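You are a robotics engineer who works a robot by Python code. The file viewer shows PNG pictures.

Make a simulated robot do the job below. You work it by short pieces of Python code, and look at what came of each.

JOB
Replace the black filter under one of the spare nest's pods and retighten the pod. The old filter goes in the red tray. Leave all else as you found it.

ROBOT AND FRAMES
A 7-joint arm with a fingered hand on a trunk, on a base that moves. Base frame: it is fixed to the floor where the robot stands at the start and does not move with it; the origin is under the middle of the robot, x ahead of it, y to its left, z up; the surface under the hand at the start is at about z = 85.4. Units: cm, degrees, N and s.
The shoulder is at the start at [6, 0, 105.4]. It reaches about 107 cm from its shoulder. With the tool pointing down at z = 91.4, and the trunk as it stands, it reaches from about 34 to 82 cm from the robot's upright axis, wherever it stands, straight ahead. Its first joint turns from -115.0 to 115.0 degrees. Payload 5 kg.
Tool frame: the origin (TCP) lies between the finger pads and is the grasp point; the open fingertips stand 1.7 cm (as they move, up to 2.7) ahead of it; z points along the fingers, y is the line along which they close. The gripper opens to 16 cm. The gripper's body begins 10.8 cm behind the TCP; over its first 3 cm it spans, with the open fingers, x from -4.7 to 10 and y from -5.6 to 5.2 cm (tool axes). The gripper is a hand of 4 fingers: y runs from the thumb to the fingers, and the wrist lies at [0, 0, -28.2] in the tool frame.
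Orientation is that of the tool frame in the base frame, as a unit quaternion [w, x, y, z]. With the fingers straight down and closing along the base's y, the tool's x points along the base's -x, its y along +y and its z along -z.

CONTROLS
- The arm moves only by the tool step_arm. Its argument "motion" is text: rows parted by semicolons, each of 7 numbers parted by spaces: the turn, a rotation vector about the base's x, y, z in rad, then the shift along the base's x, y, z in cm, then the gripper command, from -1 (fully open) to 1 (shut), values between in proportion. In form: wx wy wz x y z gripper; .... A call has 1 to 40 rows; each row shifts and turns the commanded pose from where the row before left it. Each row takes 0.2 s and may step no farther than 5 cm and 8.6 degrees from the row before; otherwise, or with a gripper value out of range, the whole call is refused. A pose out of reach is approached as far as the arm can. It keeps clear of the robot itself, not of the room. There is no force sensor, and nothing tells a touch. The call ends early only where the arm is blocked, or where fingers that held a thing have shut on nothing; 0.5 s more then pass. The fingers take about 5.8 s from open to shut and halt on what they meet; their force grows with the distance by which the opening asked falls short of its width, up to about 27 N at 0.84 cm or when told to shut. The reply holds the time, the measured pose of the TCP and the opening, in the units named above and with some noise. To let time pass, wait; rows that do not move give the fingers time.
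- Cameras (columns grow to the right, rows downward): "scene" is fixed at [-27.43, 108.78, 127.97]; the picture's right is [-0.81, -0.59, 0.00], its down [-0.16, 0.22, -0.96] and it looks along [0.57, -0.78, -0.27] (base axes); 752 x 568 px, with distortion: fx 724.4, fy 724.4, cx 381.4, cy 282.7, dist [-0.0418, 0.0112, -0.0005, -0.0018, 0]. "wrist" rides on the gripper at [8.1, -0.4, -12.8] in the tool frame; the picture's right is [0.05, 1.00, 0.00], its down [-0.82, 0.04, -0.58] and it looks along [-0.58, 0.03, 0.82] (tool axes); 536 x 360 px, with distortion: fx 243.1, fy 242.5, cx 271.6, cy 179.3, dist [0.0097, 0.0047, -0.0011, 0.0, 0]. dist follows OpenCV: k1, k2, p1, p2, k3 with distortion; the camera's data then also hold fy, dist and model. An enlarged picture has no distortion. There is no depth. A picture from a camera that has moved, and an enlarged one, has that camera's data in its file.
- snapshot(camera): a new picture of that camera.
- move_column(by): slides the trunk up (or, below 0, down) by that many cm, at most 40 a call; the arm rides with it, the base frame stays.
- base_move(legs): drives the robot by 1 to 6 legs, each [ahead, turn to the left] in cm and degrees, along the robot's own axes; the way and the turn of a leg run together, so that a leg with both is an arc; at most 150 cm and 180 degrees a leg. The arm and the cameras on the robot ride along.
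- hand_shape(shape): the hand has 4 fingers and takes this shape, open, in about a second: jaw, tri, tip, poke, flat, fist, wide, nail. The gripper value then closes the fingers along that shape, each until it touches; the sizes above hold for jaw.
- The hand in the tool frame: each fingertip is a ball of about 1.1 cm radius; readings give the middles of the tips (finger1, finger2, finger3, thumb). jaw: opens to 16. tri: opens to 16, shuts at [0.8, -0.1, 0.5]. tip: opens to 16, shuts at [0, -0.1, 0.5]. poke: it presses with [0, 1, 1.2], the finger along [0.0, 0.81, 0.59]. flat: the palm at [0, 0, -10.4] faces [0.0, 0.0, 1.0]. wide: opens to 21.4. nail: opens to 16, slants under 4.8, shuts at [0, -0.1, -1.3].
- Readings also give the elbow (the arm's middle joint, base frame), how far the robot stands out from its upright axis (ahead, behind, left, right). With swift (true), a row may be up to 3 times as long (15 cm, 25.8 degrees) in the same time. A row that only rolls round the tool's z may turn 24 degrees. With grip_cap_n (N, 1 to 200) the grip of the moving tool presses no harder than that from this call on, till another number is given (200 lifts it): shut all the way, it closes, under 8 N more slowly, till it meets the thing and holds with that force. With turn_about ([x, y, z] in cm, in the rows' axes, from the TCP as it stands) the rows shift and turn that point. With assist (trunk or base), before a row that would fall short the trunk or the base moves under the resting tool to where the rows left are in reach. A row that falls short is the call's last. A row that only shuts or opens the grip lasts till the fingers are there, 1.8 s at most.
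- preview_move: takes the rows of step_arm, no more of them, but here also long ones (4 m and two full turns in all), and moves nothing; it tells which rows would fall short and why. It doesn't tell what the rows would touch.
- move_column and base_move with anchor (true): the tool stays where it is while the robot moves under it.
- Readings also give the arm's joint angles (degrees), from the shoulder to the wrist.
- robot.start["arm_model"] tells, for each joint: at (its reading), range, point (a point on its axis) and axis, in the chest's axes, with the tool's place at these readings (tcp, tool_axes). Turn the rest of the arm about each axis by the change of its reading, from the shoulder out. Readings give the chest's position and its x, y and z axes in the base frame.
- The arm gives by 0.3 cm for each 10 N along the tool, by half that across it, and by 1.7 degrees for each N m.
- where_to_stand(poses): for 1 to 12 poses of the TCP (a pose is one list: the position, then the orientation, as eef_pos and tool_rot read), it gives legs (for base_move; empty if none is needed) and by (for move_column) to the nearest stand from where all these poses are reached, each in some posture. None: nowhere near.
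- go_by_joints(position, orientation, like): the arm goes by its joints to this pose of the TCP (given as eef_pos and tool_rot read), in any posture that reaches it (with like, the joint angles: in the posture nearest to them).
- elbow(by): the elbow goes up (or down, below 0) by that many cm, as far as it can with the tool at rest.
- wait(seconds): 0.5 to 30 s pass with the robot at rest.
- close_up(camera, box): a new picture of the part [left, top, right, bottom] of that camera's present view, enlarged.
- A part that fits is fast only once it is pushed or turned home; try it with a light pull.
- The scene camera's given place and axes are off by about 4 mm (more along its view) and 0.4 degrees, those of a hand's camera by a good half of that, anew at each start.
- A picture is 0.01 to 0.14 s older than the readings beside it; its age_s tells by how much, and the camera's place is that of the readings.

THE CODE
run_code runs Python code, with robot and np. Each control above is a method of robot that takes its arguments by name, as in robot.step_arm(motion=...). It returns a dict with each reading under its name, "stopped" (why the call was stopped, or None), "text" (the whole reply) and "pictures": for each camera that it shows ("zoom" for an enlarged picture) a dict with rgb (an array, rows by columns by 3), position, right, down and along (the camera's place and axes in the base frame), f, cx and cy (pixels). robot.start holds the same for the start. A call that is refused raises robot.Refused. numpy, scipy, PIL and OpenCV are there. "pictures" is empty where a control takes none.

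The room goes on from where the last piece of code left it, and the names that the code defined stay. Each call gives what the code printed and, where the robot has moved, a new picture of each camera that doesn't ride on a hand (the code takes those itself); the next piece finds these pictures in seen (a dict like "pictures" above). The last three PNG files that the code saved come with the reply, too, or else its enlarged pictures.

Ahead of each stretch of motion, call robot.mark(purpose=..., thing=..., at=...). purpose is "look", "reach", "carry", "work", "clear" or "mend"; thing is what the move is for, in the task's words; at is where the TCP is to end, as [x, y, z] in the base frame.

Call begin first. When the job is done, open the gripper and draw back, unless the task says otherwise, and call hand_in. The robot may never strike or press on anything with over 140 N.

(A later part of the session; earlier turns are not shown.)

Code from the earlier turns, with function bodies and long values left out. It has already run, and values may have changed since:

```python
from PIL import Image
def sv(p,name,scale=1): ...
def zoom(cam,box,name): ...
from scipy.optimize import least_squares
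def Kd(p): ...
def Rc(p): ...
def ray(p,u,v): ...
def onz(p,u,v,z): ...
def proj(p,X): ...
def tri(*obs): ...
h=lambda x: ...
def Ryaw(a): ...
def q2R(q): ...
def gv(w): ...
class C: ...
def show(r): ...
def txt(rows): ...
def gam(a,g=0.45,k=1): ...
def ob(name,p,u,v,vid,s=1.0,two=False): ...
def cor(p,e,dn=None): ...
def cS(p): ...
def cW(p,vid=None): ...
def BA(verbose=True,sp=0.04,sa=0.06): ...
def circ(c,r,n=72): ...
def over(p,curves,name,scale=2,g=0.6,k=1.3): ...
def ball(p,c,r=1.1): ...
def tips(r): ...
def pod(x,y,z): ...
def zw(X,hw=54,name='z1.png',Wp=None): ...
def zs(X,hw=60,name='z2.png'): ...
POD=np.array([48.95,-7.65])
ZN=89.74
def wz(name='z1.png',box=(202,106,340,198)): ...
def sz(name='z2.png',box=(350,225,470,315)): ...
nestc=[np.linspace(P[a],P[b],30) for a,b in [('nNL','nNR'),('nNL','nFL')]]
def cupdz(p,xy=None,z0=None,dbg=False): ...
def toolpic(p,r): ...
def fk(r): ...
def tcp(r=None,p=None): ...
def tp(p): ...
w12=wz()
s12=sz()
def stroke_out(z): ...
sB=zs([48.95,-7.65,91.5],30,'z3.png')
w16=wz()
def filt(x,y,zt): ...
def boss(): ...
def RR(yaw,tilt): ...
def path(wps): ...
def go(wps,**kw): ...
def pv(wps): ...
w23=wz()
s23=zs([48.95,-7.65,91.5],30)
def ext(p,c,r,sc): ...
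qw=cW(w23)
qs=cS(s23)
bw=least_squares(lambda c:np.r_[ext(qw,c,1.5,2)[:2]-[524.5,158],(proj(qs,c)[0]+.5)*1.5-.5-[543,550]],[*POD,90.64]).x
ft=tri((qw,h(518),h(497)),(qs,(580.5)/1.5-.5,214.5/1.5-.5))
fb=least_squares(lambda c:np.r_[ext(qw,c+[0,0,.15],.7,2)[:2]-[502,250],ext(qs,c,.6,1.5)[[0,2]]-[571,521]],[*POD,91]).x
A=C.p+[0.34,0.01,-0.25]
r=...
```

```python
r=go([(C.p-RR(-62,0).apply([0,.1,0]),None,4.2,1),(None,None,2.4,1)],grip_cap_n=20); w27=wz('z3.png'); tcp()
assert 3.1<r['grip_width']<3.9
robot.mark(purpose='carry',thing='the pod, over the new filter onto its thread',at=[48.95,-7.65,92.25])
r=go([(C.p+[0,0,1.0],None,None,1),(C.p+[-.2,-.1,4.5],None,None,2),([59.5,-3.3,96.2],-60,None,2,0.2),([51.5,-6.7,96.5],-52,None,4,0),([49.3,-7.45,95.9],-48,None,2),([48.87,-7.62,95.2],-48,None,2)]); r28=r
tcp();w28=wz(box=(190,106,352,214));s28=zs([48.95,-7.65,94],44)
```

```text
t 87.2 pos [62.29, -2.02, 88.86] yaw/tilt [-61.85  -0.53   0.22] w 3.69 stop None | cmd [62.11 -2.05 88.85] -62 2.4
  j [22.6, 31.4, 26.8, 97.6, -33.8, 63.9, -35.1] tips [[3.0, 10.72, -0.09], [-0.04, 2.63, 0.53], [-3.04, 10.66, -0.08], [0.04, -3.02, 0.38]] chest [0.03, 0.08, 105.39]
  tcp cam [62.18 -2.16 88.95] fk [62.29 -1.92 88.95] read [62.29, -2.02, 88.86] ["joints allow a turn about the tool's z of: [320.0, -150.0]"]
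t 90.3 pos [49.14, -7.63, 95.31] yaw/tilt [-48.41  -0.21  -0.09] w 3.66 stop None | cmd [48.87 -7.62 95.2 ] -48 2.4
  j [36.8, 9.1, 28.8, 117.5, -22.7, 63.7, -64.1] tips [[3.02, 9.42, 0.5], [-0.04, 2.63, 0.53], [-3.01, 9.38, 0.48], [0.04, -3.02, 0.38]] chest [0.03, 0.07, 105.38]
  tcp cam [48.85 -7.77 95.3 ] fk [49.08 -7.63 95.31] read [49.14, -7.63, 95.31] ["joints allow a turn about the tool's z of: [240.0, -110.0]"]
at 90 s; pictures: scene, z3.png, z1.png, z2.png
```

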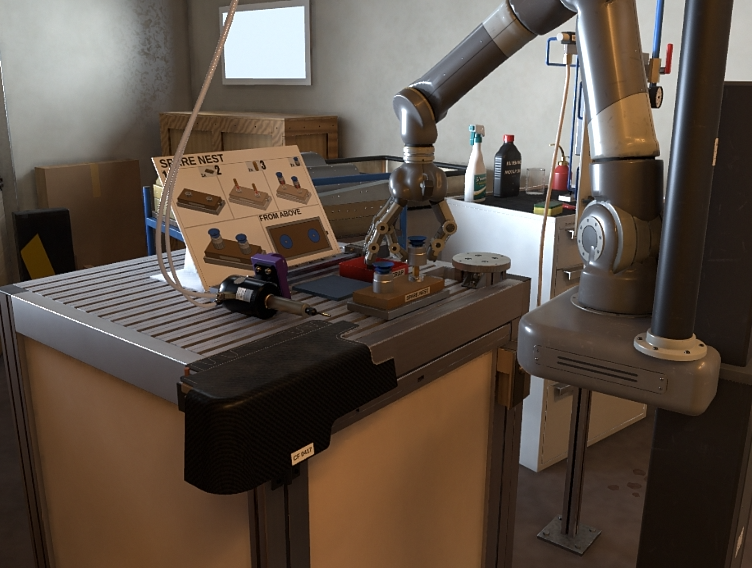

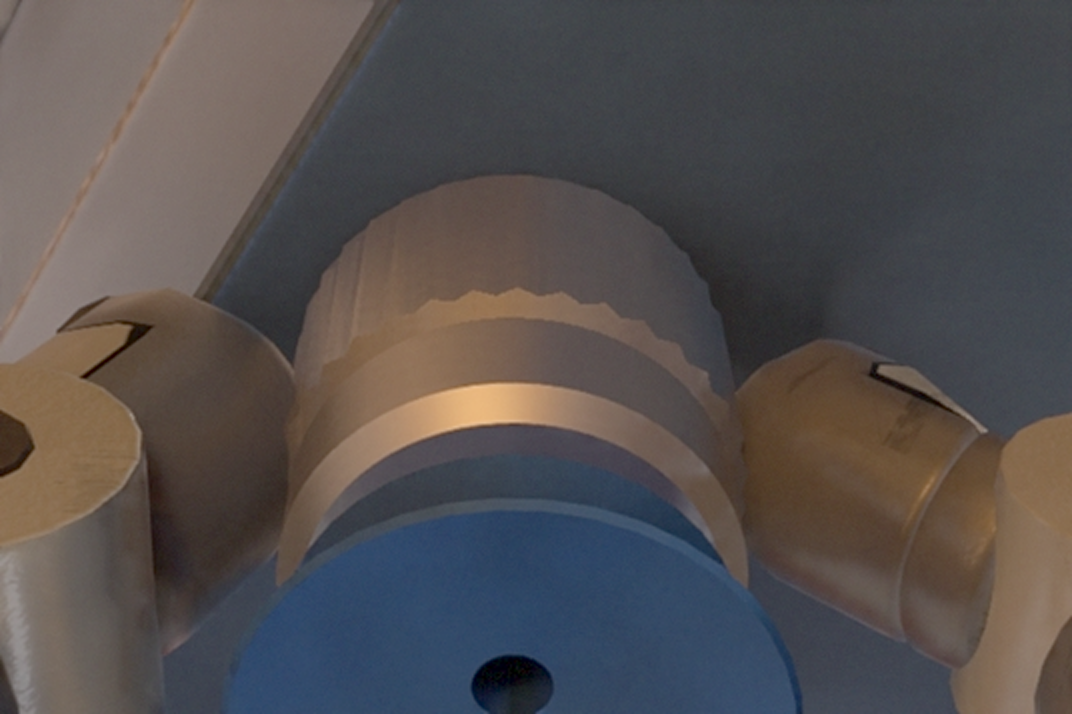

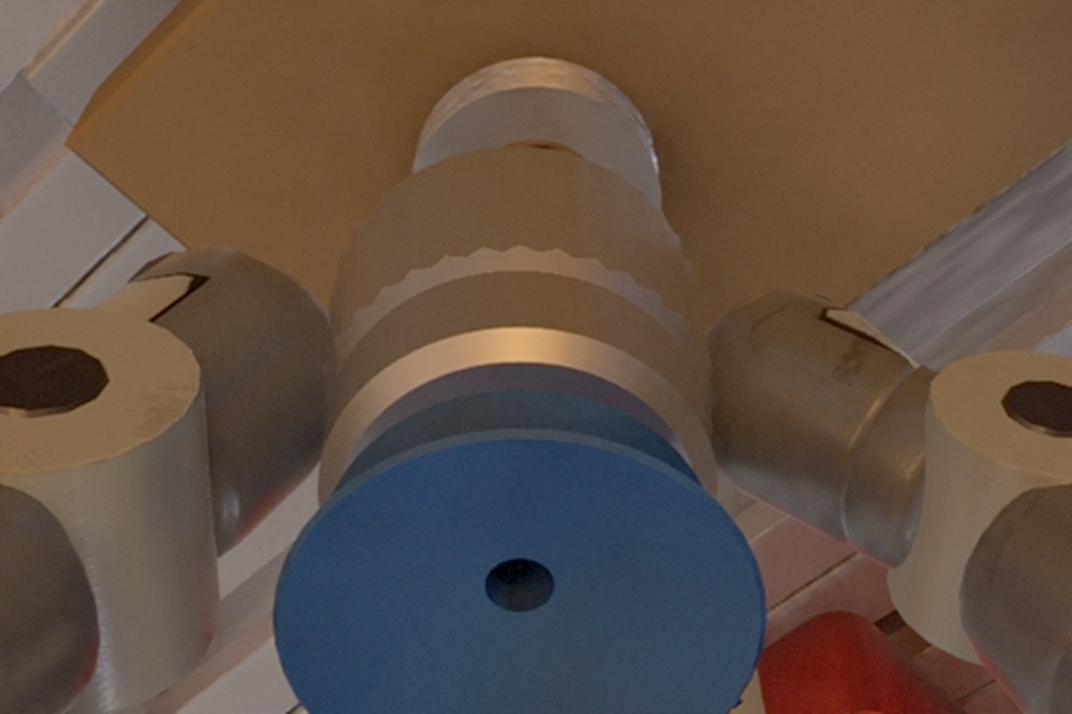

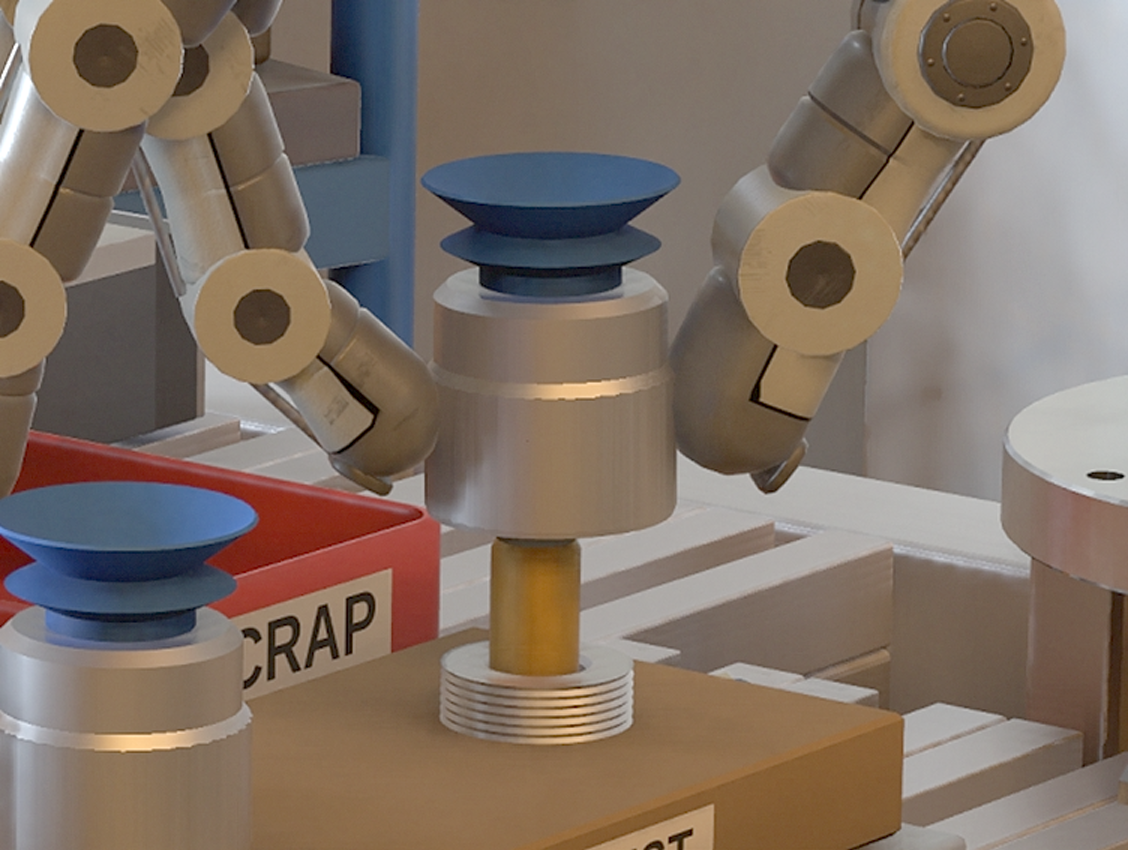

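```python
qw=cW(w28);qs=cS(s28)
bw=least_squares(lambda c:np.r_[ext(qw,c,1.5,2)[:2]-[536.5,86.5],ext(qs,c,1.5,1.5)[[0,2]]-[537.5,686]],[*POD,90.64]).x
pb=least_squares(lambda c:np.r_[ext(qw,c,1.9,2)[:2]-[523,146],ext(qs,c,1.9,1.5)[[0,2]]-[551,539]],[*POD,93]).x
pt=least_squares(lambda c:np.r_[ext(qw,c,2,2)[:2]-[519,429],ext(qs,c,2,1.5)[[0,1]]-[551,152]],[*POD,98]).x
print(bw,pb,pt,pb-bw,pt-pb)
# same measure on the threaded pod (stroke 4) as reference
qw=cW(w12);qs=cS(s12)
pb0=least_squares(lambda c:np.r_[ext(qw,c,1.9,2)[:2]-[526,176.5],ext(qs,c,1.9,1.5)[[0,2]]-[619.5,523]],[*POD,93]).x
pt0=least_squares(lambda c:np.r_[ext(qw,c,2,2)[:2]-[522,504.5],ext(qs,c,2,1.5)[[0,1]]-[623.5,236.5]],[*POD,98]).x
print(pb0,pt0,pt0-pb0)
```

```text
[48.91 -7.67 90.71] [48.85 -7.83 93.12] [48.95 -7.9  98.29] [-0.06 -0.17  2.41] [ 0.09 -0.07  5.18]
[48.93 -7.7  90.19] [48.94 -7.73 95.43] [ 0.01 -0.02  5.24]
at 90 s; pictures: none, as the robot has not moved
```

```python
A=C.p+[0.08,0.15,-0.4]
r=go([(A,None,None,1),(A+[0,0,-1.8],None,None,3),(A+[0,0,-2.63],None,None,4)]); r29=r
tcp();w29=wz();s29=sz(); print(cupdz(s29,dbg=True))
```

```text
t 92.4 pos [49.09, -7.4, 92.39] yaw/tilt [-47.9   -0.1   -0.05] w 3.64 stop None | cmd [48.95 -7.47 92.17] -48 2.4
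  j [35.8, 11.9, 28.4, 119.3, -23.1, 58.8, -61.1] tips [[3.02, 9.42, 0.5], [-0.04, 2.63, 0.53], [-3.01, 9.38, 0.48], [0.04, -3.02, 0.38]] chest [0.0, 0.09, 105.39]
  tcp cam [48.98 -7.54 92.27] fk [49.11 -7.42 92.35] read [49.09, -7.4, 92.39] ["joints allow a turn about the tool's z of: [240.0, -140.0]"]
[0.43 0.43 0.43 0.43 0.43 0.44 0.43 0.43 0.44 0.44 0.44 0.44 0.44 0.44 0.44 0.44 0.44 0.44 0.44 0.45 0.45 0.44 0.45 0.44 0.45 0.45 0.44 0.44 0.45
 0.45 0.44 0.45 0.45 0.45 0.45 0.44 0.44 0.44 0.44 0.44 0.45]
(0.44, 41)
at 92 s; pictures: scene, z1.png, z2.png
```

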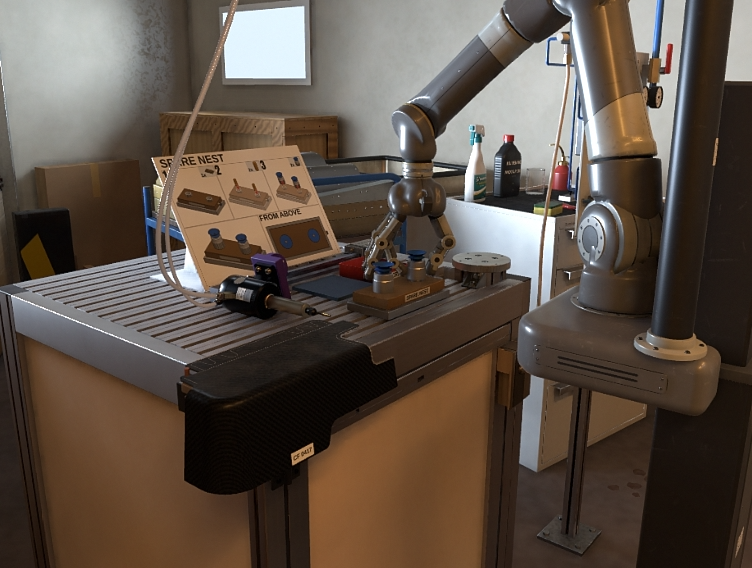

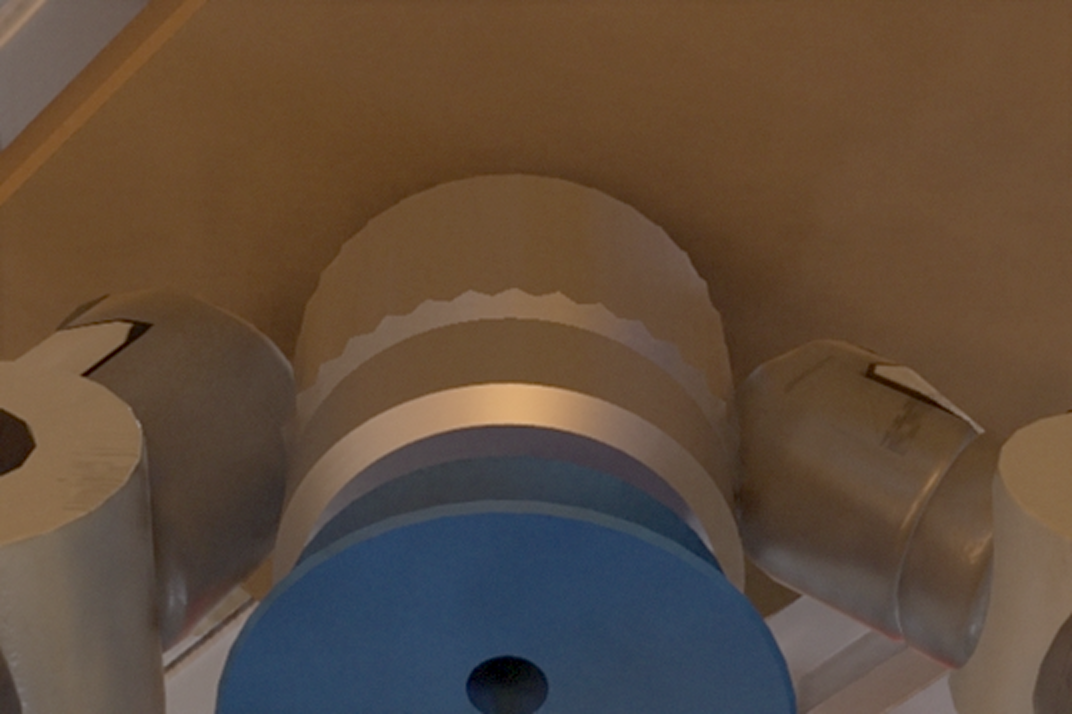

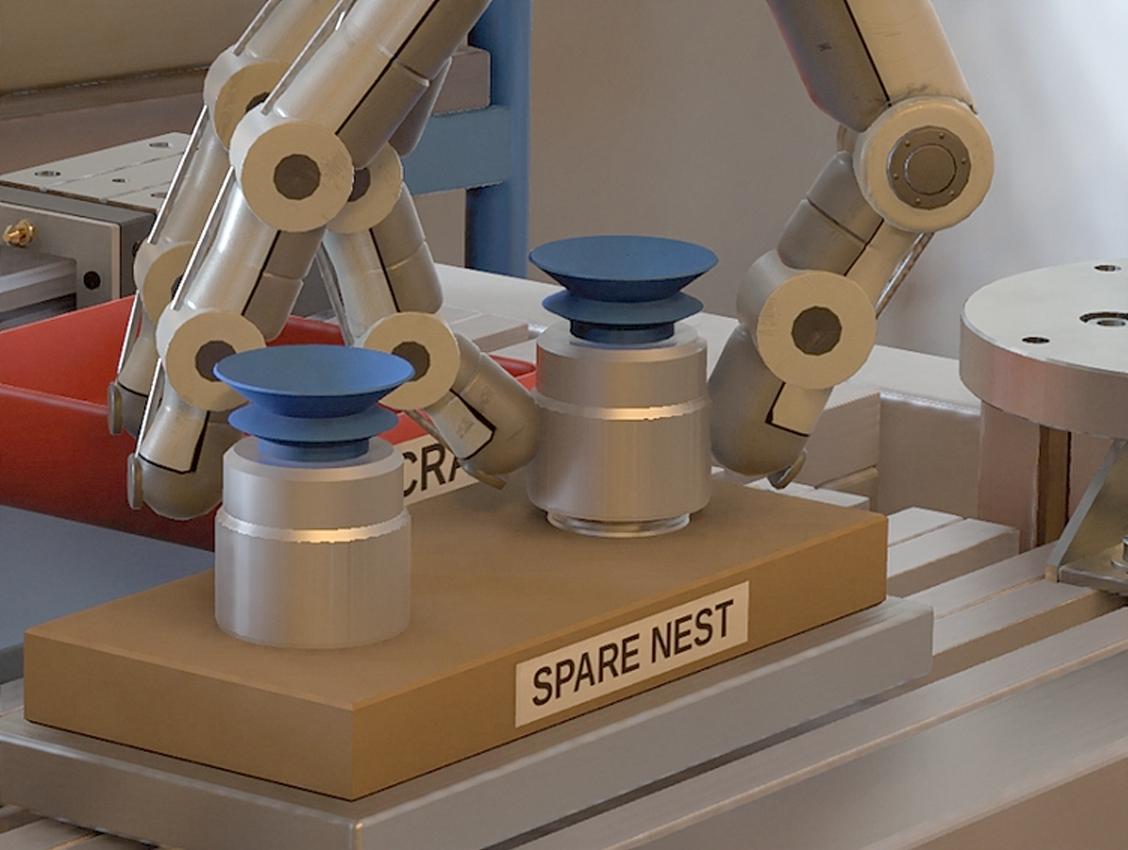

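```python
CC=np.array([48.88,-7.56])
robot.mark(purpose='work',thing='screw the pod back on',at=[48.95,-7.65,92.15])
z0=C.p[2]; ys=[-58,-74]+list(np.linspace(-74,-282,11)[1:])
wp=[([*(CC+RR(y,0).apply([0,.1,0])[:2]),z0+(y+48)/360*.15],y,2.4,1) for y in ys]
r=go(wp); r30=r
tcp();w30=wz();s30=sz(); print(cupdz(s30,dbg=True))
```

```text
t 95.3 pos [48.98, -7.74, 92.15] yaw/tilt [77.5  -0.09  0.07] w 3.68 stop None | cmd [48.78 -7.54 92.07] -282.0 2.4
  j [9.1, 10.7, -1.3, 119.5, -15.1, 58.2, 166.4] tips [[3.02, 9.42, 0.5], [0.04, 2.47, 0.52], [-3.01, 9.38, 0.48], [-0.06, -2.99, 0.19]] chest [0.03, -0.03, 105.48]
  tcp cam [48.91 -7.61 92.21] fk [48.99 -7.78 92.24] read [48.98, -7.74, 92.15] ["joints allow a turn about the tool's z of: [10.0, -360.0]"]
[0.32 0.33 0.33 0.33 0.34 0.34 0.34 0.34 0.34 0.34 0.34 0.34 0.34 0.34 0.35 0.34 0.35 0.34 0.35 0.35 0.35 0.34 0.35 0.34 0.34 0.35 0.35 0.34 0.35
 0.35 0.35 0.35 0.35 0.34 0.35 0.35 0.35 0.35 0.34 0.34 0.34]
(0.34, 41)
at 95 s; pictures: scene, z1.png, z2.png
```

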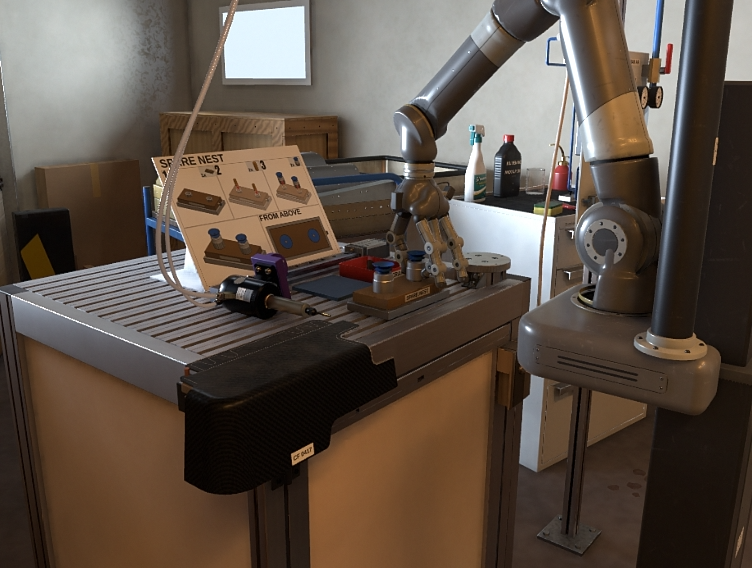

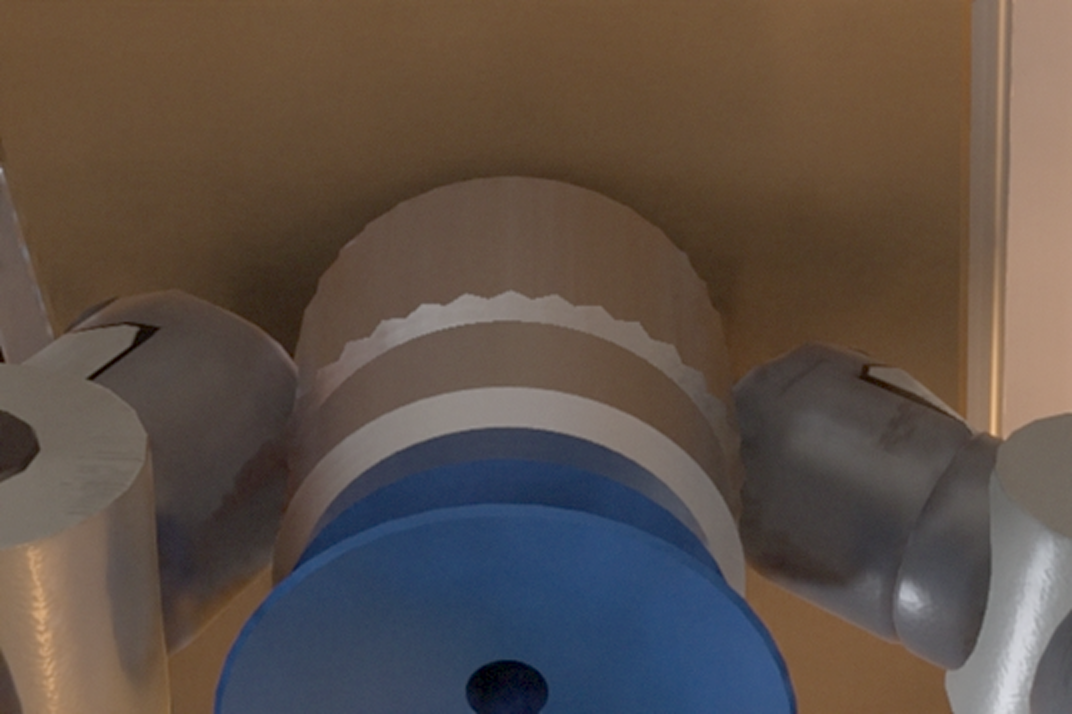

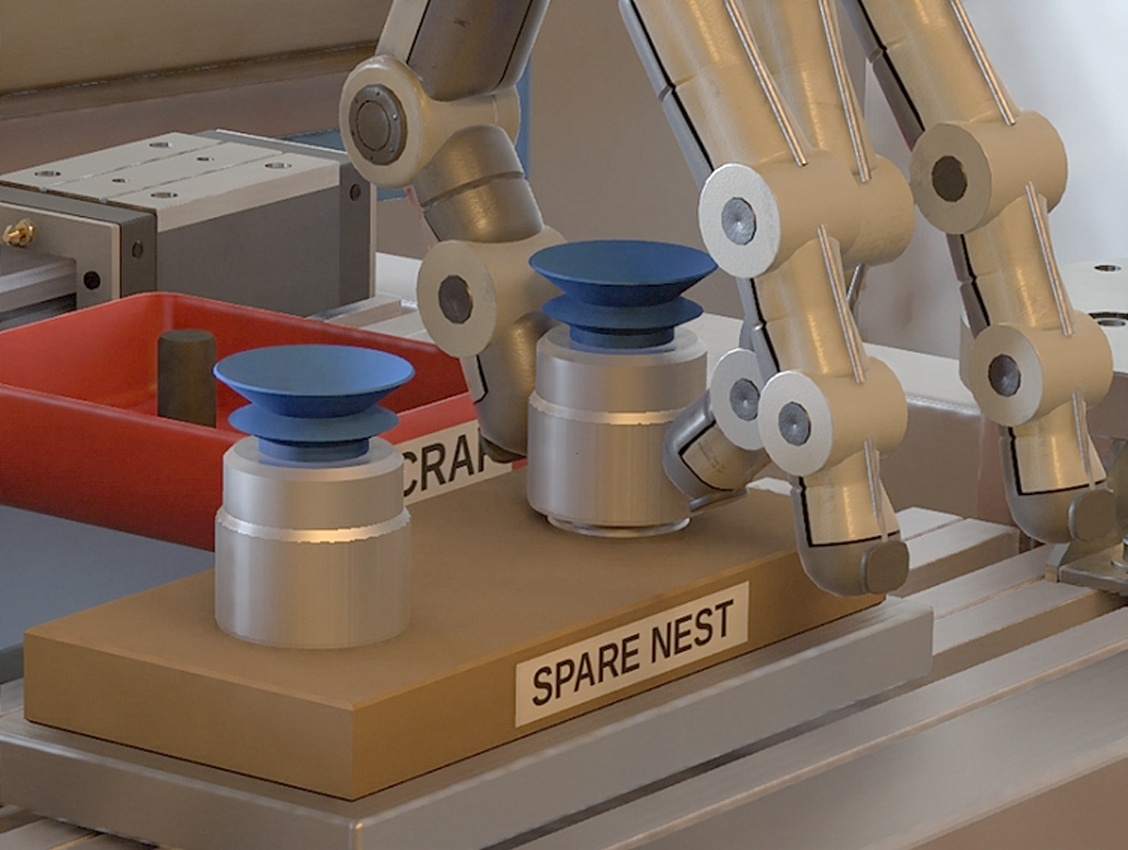

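```python
def regrip_in(dz):
    z=91.85+dz
    robot.mark(purpose='reach',thing='the pod, anew for the next tightening stroke',at=[48.95,-7.65,z])
    r=go([(None,None,5.0,1)])
    assert r['grip_width']>4.6
    C.p[2]=tcp()[2]
    r=go([([48.87,-7.58,z],-50,5.0,10)]); return z
def stroke_in(dz):
    z=regrip_in(dz)
    robot.mark(purpose='work',thing='screw the pod down',at=[48.95,-7.65,z-.1])
    r=go([(None,None,2.4,1),([48.85,-7.6,z-.1],-282,2.4,11)])
    w_=wz();s_=sz(); d=cupdz(s_); print('dz',d); return d[0]
dz=0.34
for i in range(3):
    d=stroke_in(dz)
    ok=abs(dz-d-0.097)<0.03; dz=d
    if not ok: break
```

```text
t 96.8 pos [48.88, -7.64, 92.1] yaw/tilt [77.91 -0.02  0.16] w 4.94 stop None | cmd [48.78 -7.54 92.07] -282.0 5.0
  j [9.0, 10.7, -1.2, 119.6, -15.0, 58.0, 166.0] tips [[2.98, 12.02, -1.21], [0.01, 3.49, 0.74], [-3.01, 12.45, -1.33], [0.02, -3.76, 0.38]] chest [0.04, -0.03, 105.48]
  tcp cam [48.82 -7.56 92.1 ] fk [49.02 -7.61 92.18] read [48.88, -7.64, 92.1] ["joints allow a turn about the tool's z of: [10.0, -360.0]"]
t 99.3 pos [48.88, -7.64, 92.14] yaw/tilt [-49.54  -0.1    0.21] w 4.87 stop None | cmd [48.87 -7.58 92.19] -50 5.0
  j [36.6, 11.9, 29.0, 119.7, -23.0, 58.4, -59.4] tips [[3.0, 12.52, -1.58], [0.01, 3.49, 0.74], [-3.01, 12.45, -1.33], [0.02, -3.76, 0.38]] chest [0.05, 0.07, 105.41]
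t 102.6 pos [49.21, -7.74, 92.07] yaw/tilt [77.98  0.02 -0.16] w 3.51 stop None | cmd [48.85 -7.6  92.09] -282 2.4
  j [10.3, 11.0, 0.2, 119.4, -15.7, 58.0, 166.7] tips [[3.07, 9.97, 0.36], [-0.01, 2.59, 0.51], [-3.02, 9.48, 0.55], [-0.06, -2.74, 0.23]] chest [0.06, -0.12, 105.51]
dz (0.245, 41)
t 104.1 pos [49.07, -7.75, 92.16] yaw/tilt [77.98  0.02 -0.16] w 5.05 stop None | cmd [48.85 -7.6  92.09] -282 5.0
  j [10.3, 10.9, 0.3, 119.4, -15.7, 58.1, 166.7] tips [[3.08, 12.4, -1.42], [0.06, 3.51, 0.75], [-3.0, 12.38, -1.48], [-0.04, -3.73, 0.39]] chest [0.05, -0.1, 105.51]
  tcp cam [48.86 -7.59 92.12] fk [49.11 -7.74 92.17] read [49.07, -7.75, 92.16] ["joints allow a turn about the tool's z of: [10.0, -360.0]"]
t 106.7 pos [49.13, -7.55, 92.16] yaw/tilt [-49.54   0.36   0.04] w 5.04 stop None | cmd [48.87 -7.58 92.09] -50 5.0
  j [37.4, 12.6, 30.1, 119.2, -23.8, 58.8, -58.8] tips [[2.98, 12.22, -1.3], [0.0, 3.58, 0.7], [-3.0, 12.38, -1.48], [-0.04, -3.73, 0.39]] chest [0.06, -0.11, 105.54]
t 110.0 pos [48.99, -7.74, 91.94] yaw/tilt [77.82  0.32  0.03] w 3.41 stop None | cmd [48.85 -7.6  92.  ] -282 2.4
  j [11.0, 11.2, 1.0, 119.3, -15.8, 58.1, 166.9] tips [[3.01, 9.74, 0.39], [0.01, 2.62, 0.64], [-2.96, 9.49, 0.51], [-0.02, -2.83, 0.44]] chest [0.07, -0.11, 105.52]
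dz (0.15, 41)
t 111.5 pos [49.01, -7.7, 91.97] yaw/tilt [78.23  0.25 -0.06] w 4.96 stop None | cmd [48.85 -7.6  92.  ] -282 5.0
  j [11.1, 11.1, 1.2, 119.3, -15.9, 58.2, 166.4] tips [[2.99, 12.48, -1.44], [-0.01, 3.45, 0.7], [-3.02, 12.27, -1.26], [0.0, -3.83, 0.38]] chest [0.04, -0.1, 105.52]
  tcp cam [48.95 -7.55 92.09] fk [49.11 -7.71 92.08] read [49.01, -7.7, 91.97] ["joints allow a turn about the tool's z of: [10.0, -360.0]"]
t 114.1 pos [49.07, -7.65, 91.75] yaw/tilt [-49.65  -0.06  -0.15] w 4.96 stop None | cmd [48.87 -7.58 92.  ] -50 5.0
  j [35.7, 12.4, 28.3, 119.7, -23.2, 57.9, -58.9] tips [[2.99, 12.48, -1.44], [-0.01, 3.45, 0.7], [-3.02, 12.27, -1.26], [0.0, -3.83, 0.38]] chest [0.06, -0.09, 105.46]
t 117.5 pos [49.09, -7.77, 91.63] yaw/tilt [77.98 -0.07 -0.09] w 3.36 stop None | cmd [48.85 -7.6  91.9 ] -282 2.4
  j [8.5, 11.2, -1.7, 119.7, -15.0, 57.3, 166.5] tips [[3.01, 9.46, 0.51], [-0.02, 2.6, 0.59], [-3.07, 10.63, 0.0], [-0.08, -2.86, 0.39]] chest [0.07, -0.12, 105.46]
dz (0.05, 39)
at 117 s; pictures: scene, z1.png, z2.png
```

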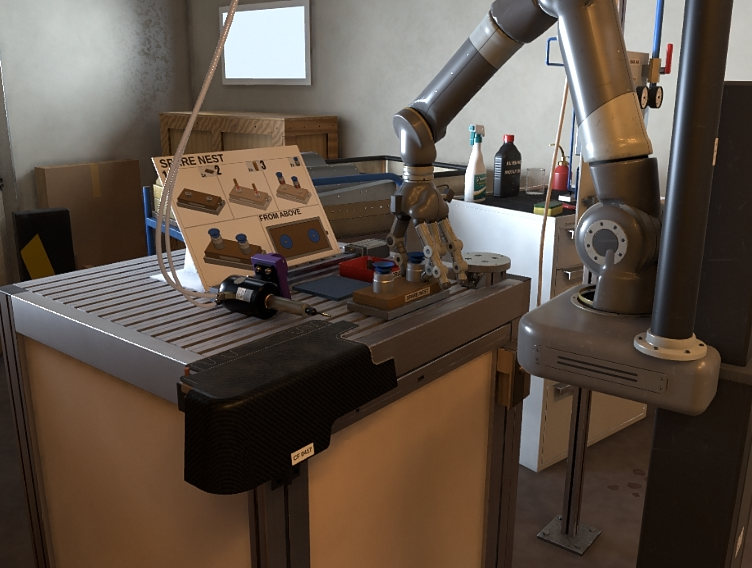

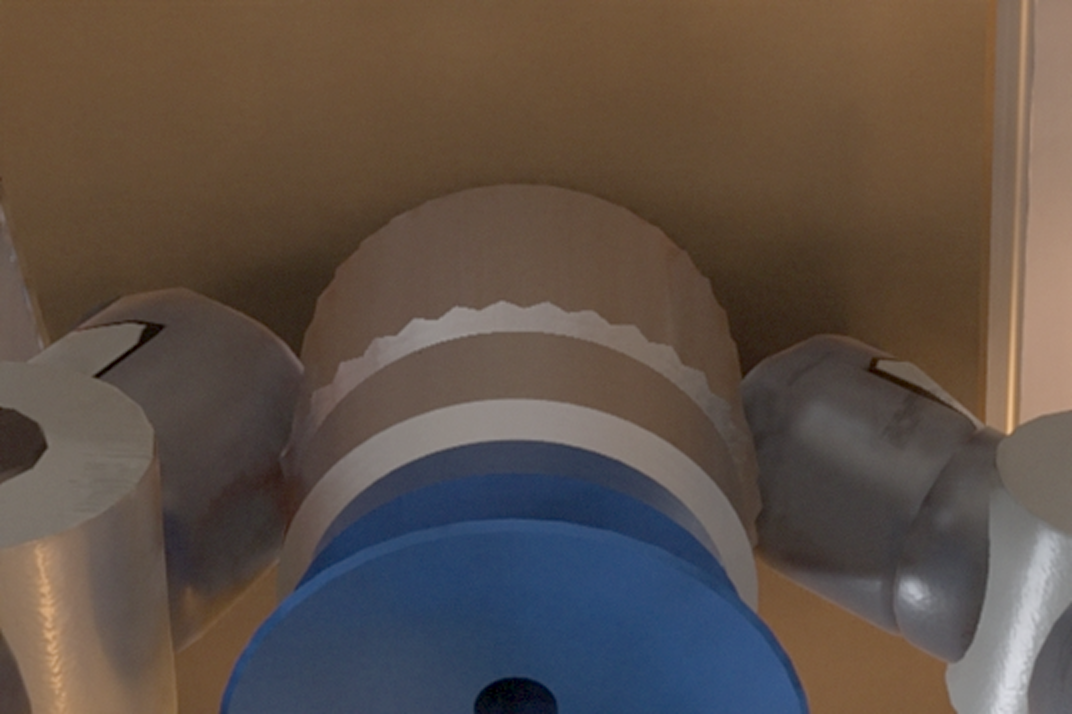

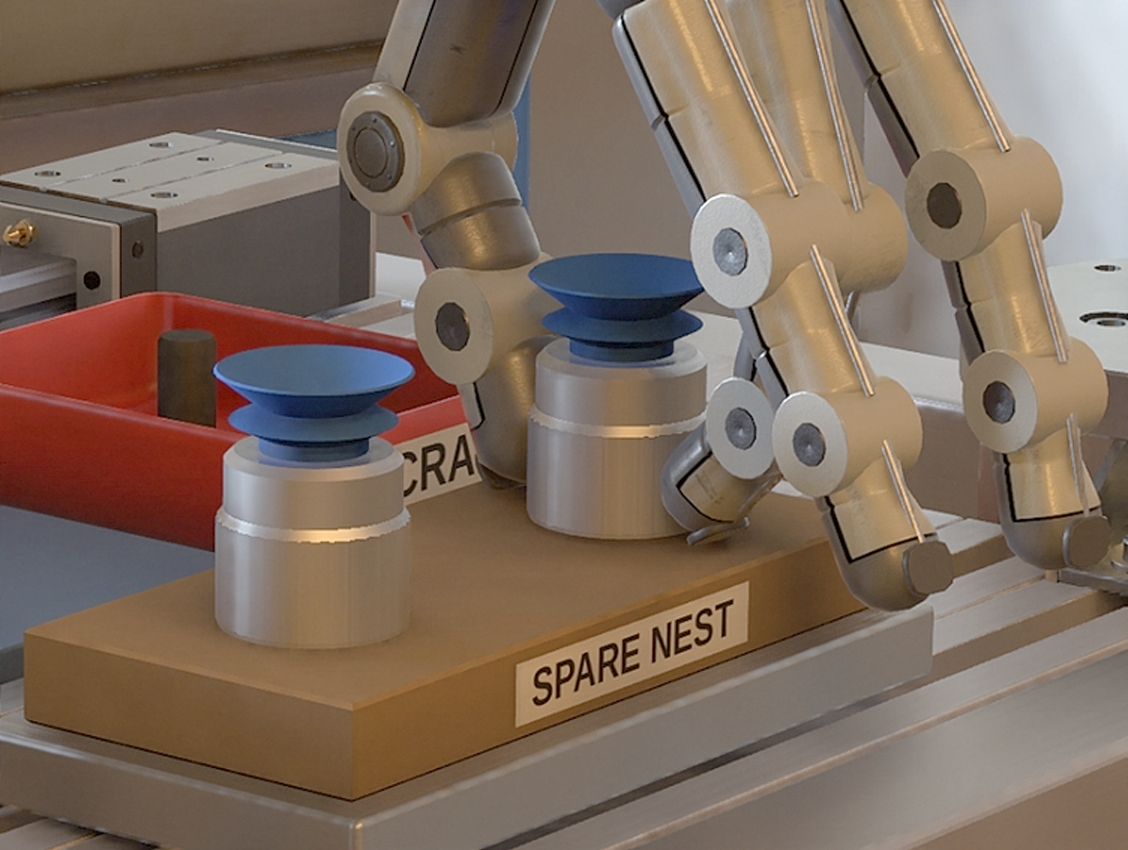

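```python
z=regrip_in(0.1)
robot.mark(purpose='work',thing='tighten the pod',at=[48.95,-7.65,91.9])
r=go([(None,None,0,1)],grip_cap_n=200); tcp()
TB=(236,130,306,176)
def teeth(): return wz(None,box=(226,125,316,185))
ims=[teeth()]
r=go([([48.85,-7.6,z-.05],-170,0,6)]); ims.append(teeth()); print(cupdz(sz(None)))
r=go([([48.85,-7.6,z-.06],-195,0,3)]); ims.append(teeth()); s31=sz(); print(cupdz(s31))
def strip(ims,name='z1.png'): Image.fromarray(np.vstack([over(p,[],None,2)[130:480] for p in ims])).save(name)
strip(ims)
```

```text
t 119.0 pos [49.01, -7.62, 91.72] yaw/tilt [78.07 -0.07 -0.09] w 4.94 stop None | cmd [48.85 -7.6  91.9 ] -282 5.0
  j [8.5, 11.0, -1.6, 119.7, -15.0, 57.5, 166.4] tips [[2.94, 12.29, -1.34], [-0.02, 3.51, 0.65], [-2.99, 12.12, -1.1], [0.01, -3.6, 0.46]] chest [0.05, -0.1, 105.46]
  tcp cam [48.91 -7.65 91.76] fk [49.08 -7.68 91.88] read [49.01, -7.62, 91.72] ["joints allow a turn about the tool's z of: [10.0, -360.0]"]
t 121.6 pos [49.1, -7.59, 91.94] yaw/tilt [-49.65  -0.15   0.06] w 4.94 stop None | cmd [48.87 -7.58 91.95] -50 5.0
  j [36.2, 12.2, 28.7, 119.7, -23.0, 57.9, -58.9] tips [[2.98, 12.52, -1.42], [-0.02, 3.51, 0.65], [-3.05, 12.51, -1.43], [0.01, -3.6, 0.46]] chest [0.05, -0.1, 105.52]
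t 123.8 pos [49.11, -7.61, 91.9] yaw/tilt [-50.16  -0.26   0.01] w 3.32 stop None | cmd [48.87 -7.58 91.95] -50 0
  j [36.1, 12.2, 28.6, 119.7, -22.9, 57.8, -58.6] tips [[2.92, 9.88, 0.4], [0.0, 2.62, 0.54], [-3.03, 9.67, 0.39], [0.04, -2.77, 0.25]] chest [0.07, -0.1, 105.52]
  tcp cam [48.92 -7.6  91.97] fk [49.17 -7.63 92.04] read [49.11, -7.61, 91.9] ["joints allow a turn about the tool's z of: [240.0, -140.0]"]
t 125.6 pos [49.16, -7.65, 91.87] yaw/tilt [-170.24    0.09   -0.24] w 3.29 stop None | cmd [48.85 -7.6  91.9 ] -170 0
  j [23.9, 11.4, 15.2, 119.6, -19.6, 57.7, 58.8] tips [[2.92, 9.88, 0.4], [0.0, 2.62, 0.54], [-3.08, 9.55, 0.4], [0.04, -2.77, 0.25]] chest [0.1, -0.09, 105.53]
(0.005, 28)
t 126.5 pos [49.16, -7.66, 91.83] yaw/tilt [165.3    0.01  -0.11] w 3.31 stop None | cmd [48.85 -7.6  91.89] -195 0
  j [20.7, 11.3, 11.7, 119.5, -18.7, 57.7, 82.5] tips [[2.92, 9.88, 0.4], [0.0, 2.62, 0.54], [-3.08, 9.55, 0.4], [0.04, -2.77, 0.25]] chest [0.08, -0.09, 105.53]
(-0.005, 41)
at 126 s; pictures: scene, z2.png, z1.png
```

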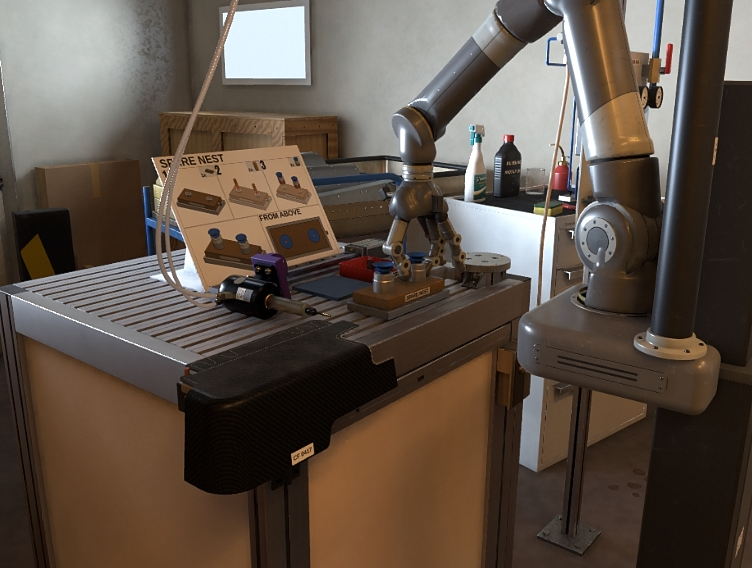

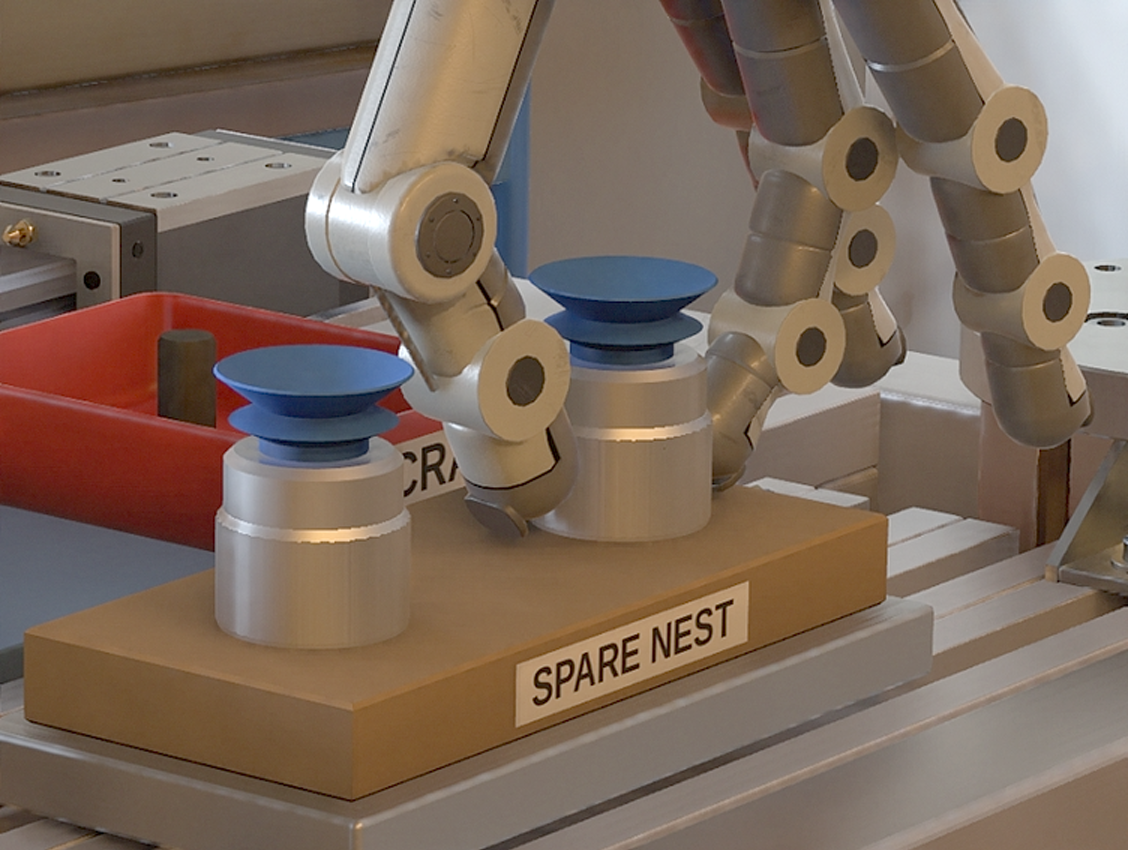

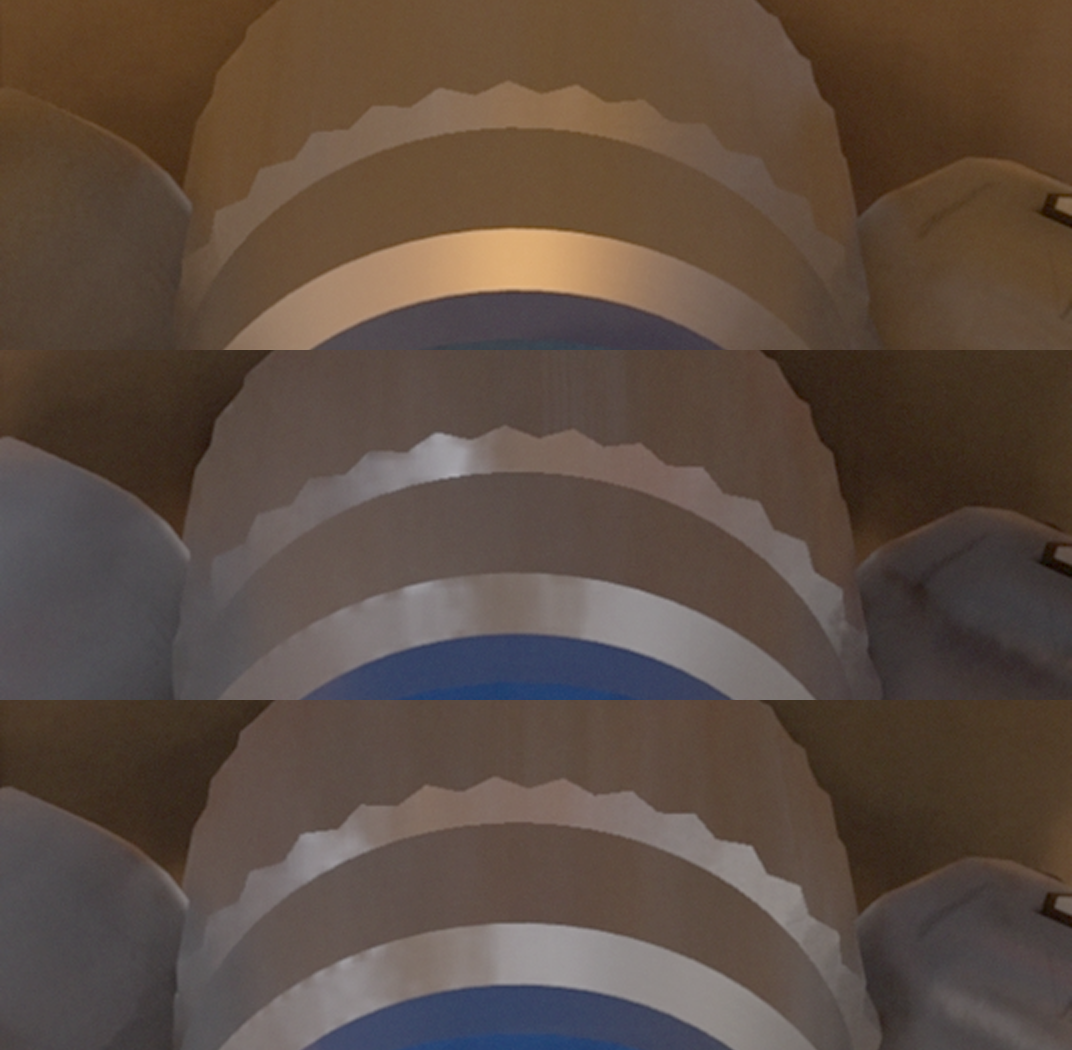

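```python
ims=ims[-1:]
for y in(-202,-209):
    r=go([(None,y,0,2)]); ims.append(teeth()); s31=sz(); print(cupdz(s31))
    if r['stopped']: break
strip(ims)
```

```text
t 127.3 pos [49.15, -7.66, 91.85] yaw/tilt [158.32   0.04  -0.23] w 3.32 stop None | cmd [48.85 -7.6  91.89] -202 0
  j [19.8, 11.3, 10.8, 119.5, -18.6, 57.8, 89.2] tips [[2.92, 9.88, 0.4], [0.0, 2.62, 0.54], [-3.08, 9.55, 0.4], [0.04, -2.77, 0.25]] chest [0.1, -0.1, 105.52]
(-0.01, 41)
t 128.0 pos [49.06, -7.62, 91.82] yaw/tilt [151.65   0.03  -0.11] w 3.3 stop None | cmd [48.85 -7.6  91.89] -209 0
  j [19.1, 11.2, 9.9, 119.6, -18.1, 57.7, 95.2] tips [[2.92, 9.88, 0.4], [0.0, 2.62, 0.54], [-3.08, 9.55, 0.4], [0.04, -2.77, 0.25]] chest [0.09, -0.11, 105.52]
(-0.01, 41)
at 128 s; pictures: scene, z2.png, z1.png
```

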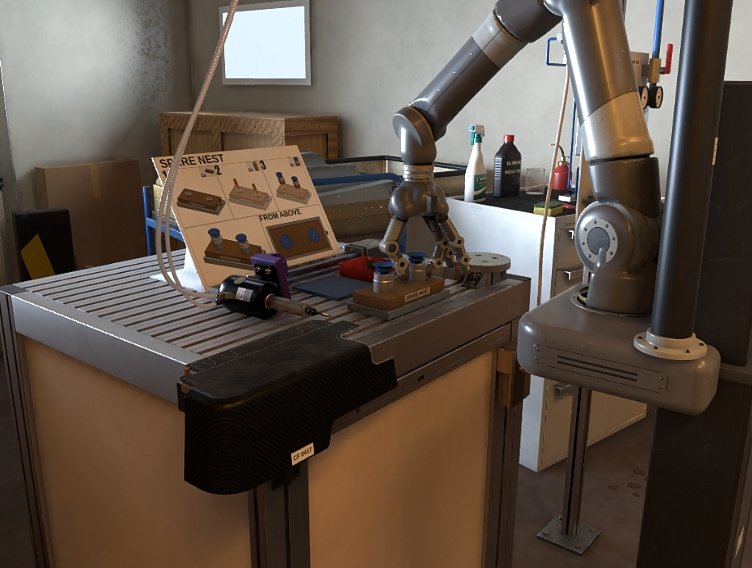

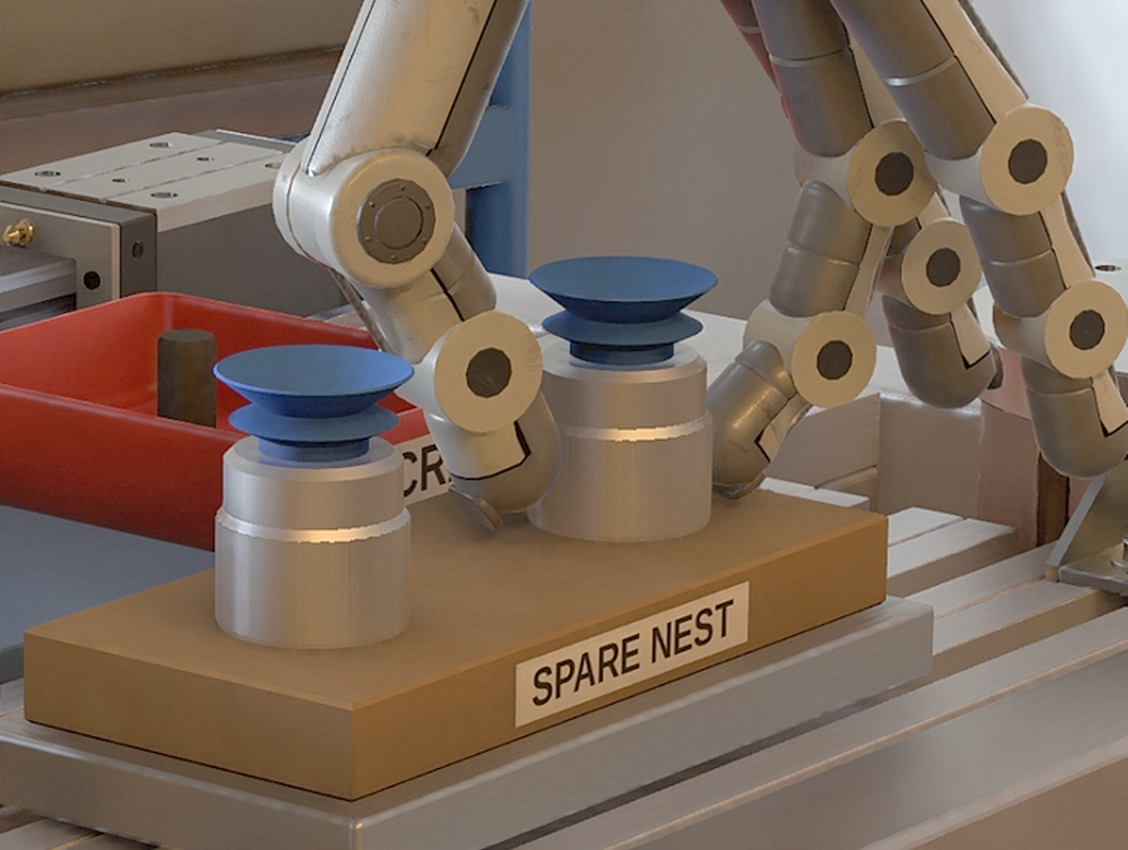

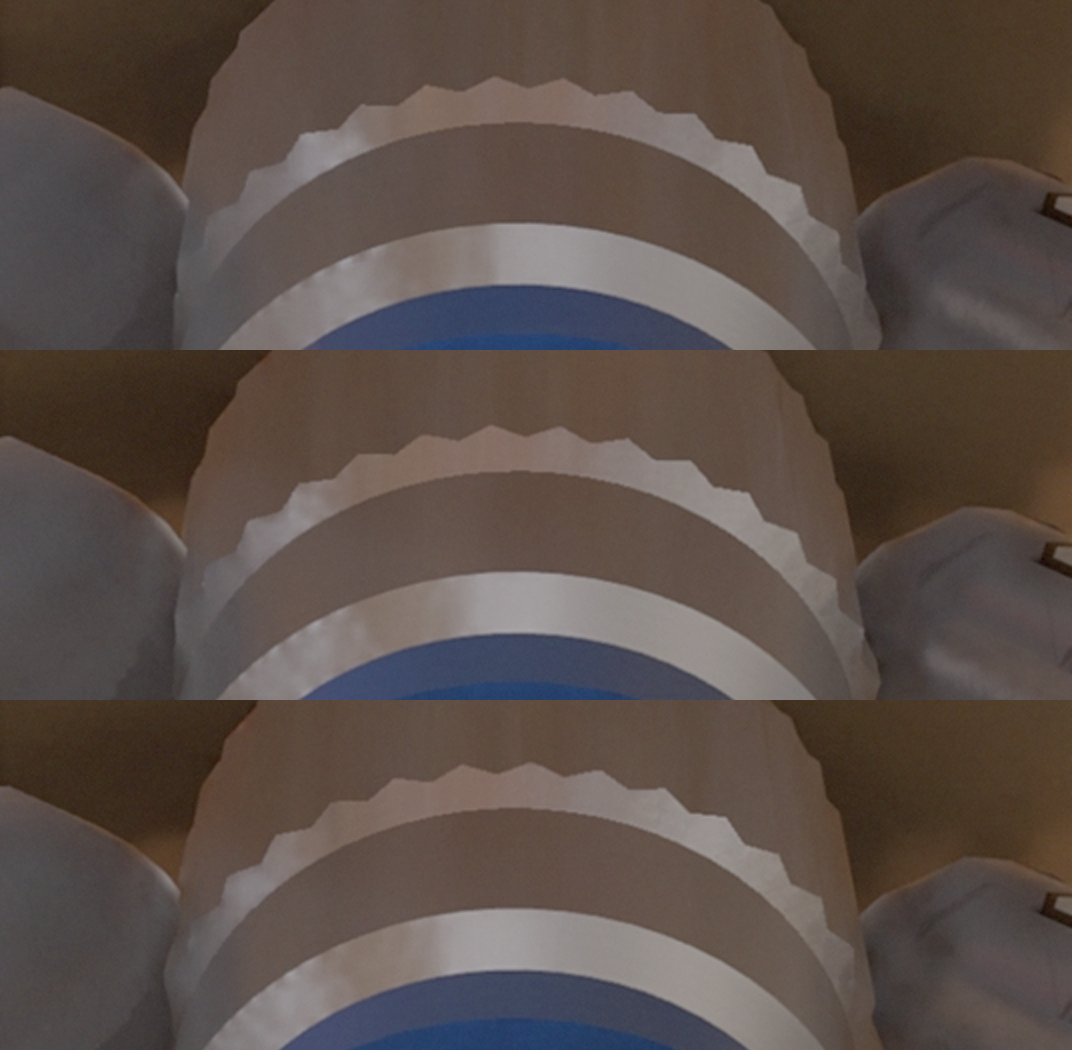

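```python
ims=ims[-1:]
r=go([(None,-214,0,2)]); ims.append(teeth()); s32=sz(None); print(cupdz(s32)); over(cS(s32),nestc+pod(*POD,ZN),'z2.png',1.5)
strip(ims)
```

```text
t 128.7 pos [49.06, -7.61, 91.82] yaw/tilt [147.26  -0.19  -0.17] w 3.31 stop None | cmd [48.85 -7.6  91.89] -214 0
  j [18.4, 11.0, 9.3, 119.8, -17.9, 57.3, 99.8] tips [[2.92, 9.88, 0.4], [0.0, 2.62, 0.54], [-3.08, 9.55, 0.4], [0.04, -2.77, 0.25]] chest [0.05, -0.1, 105.53]
(-0.01, 41)
at 129 s; pictures: scene, z2.png, z1.png
```

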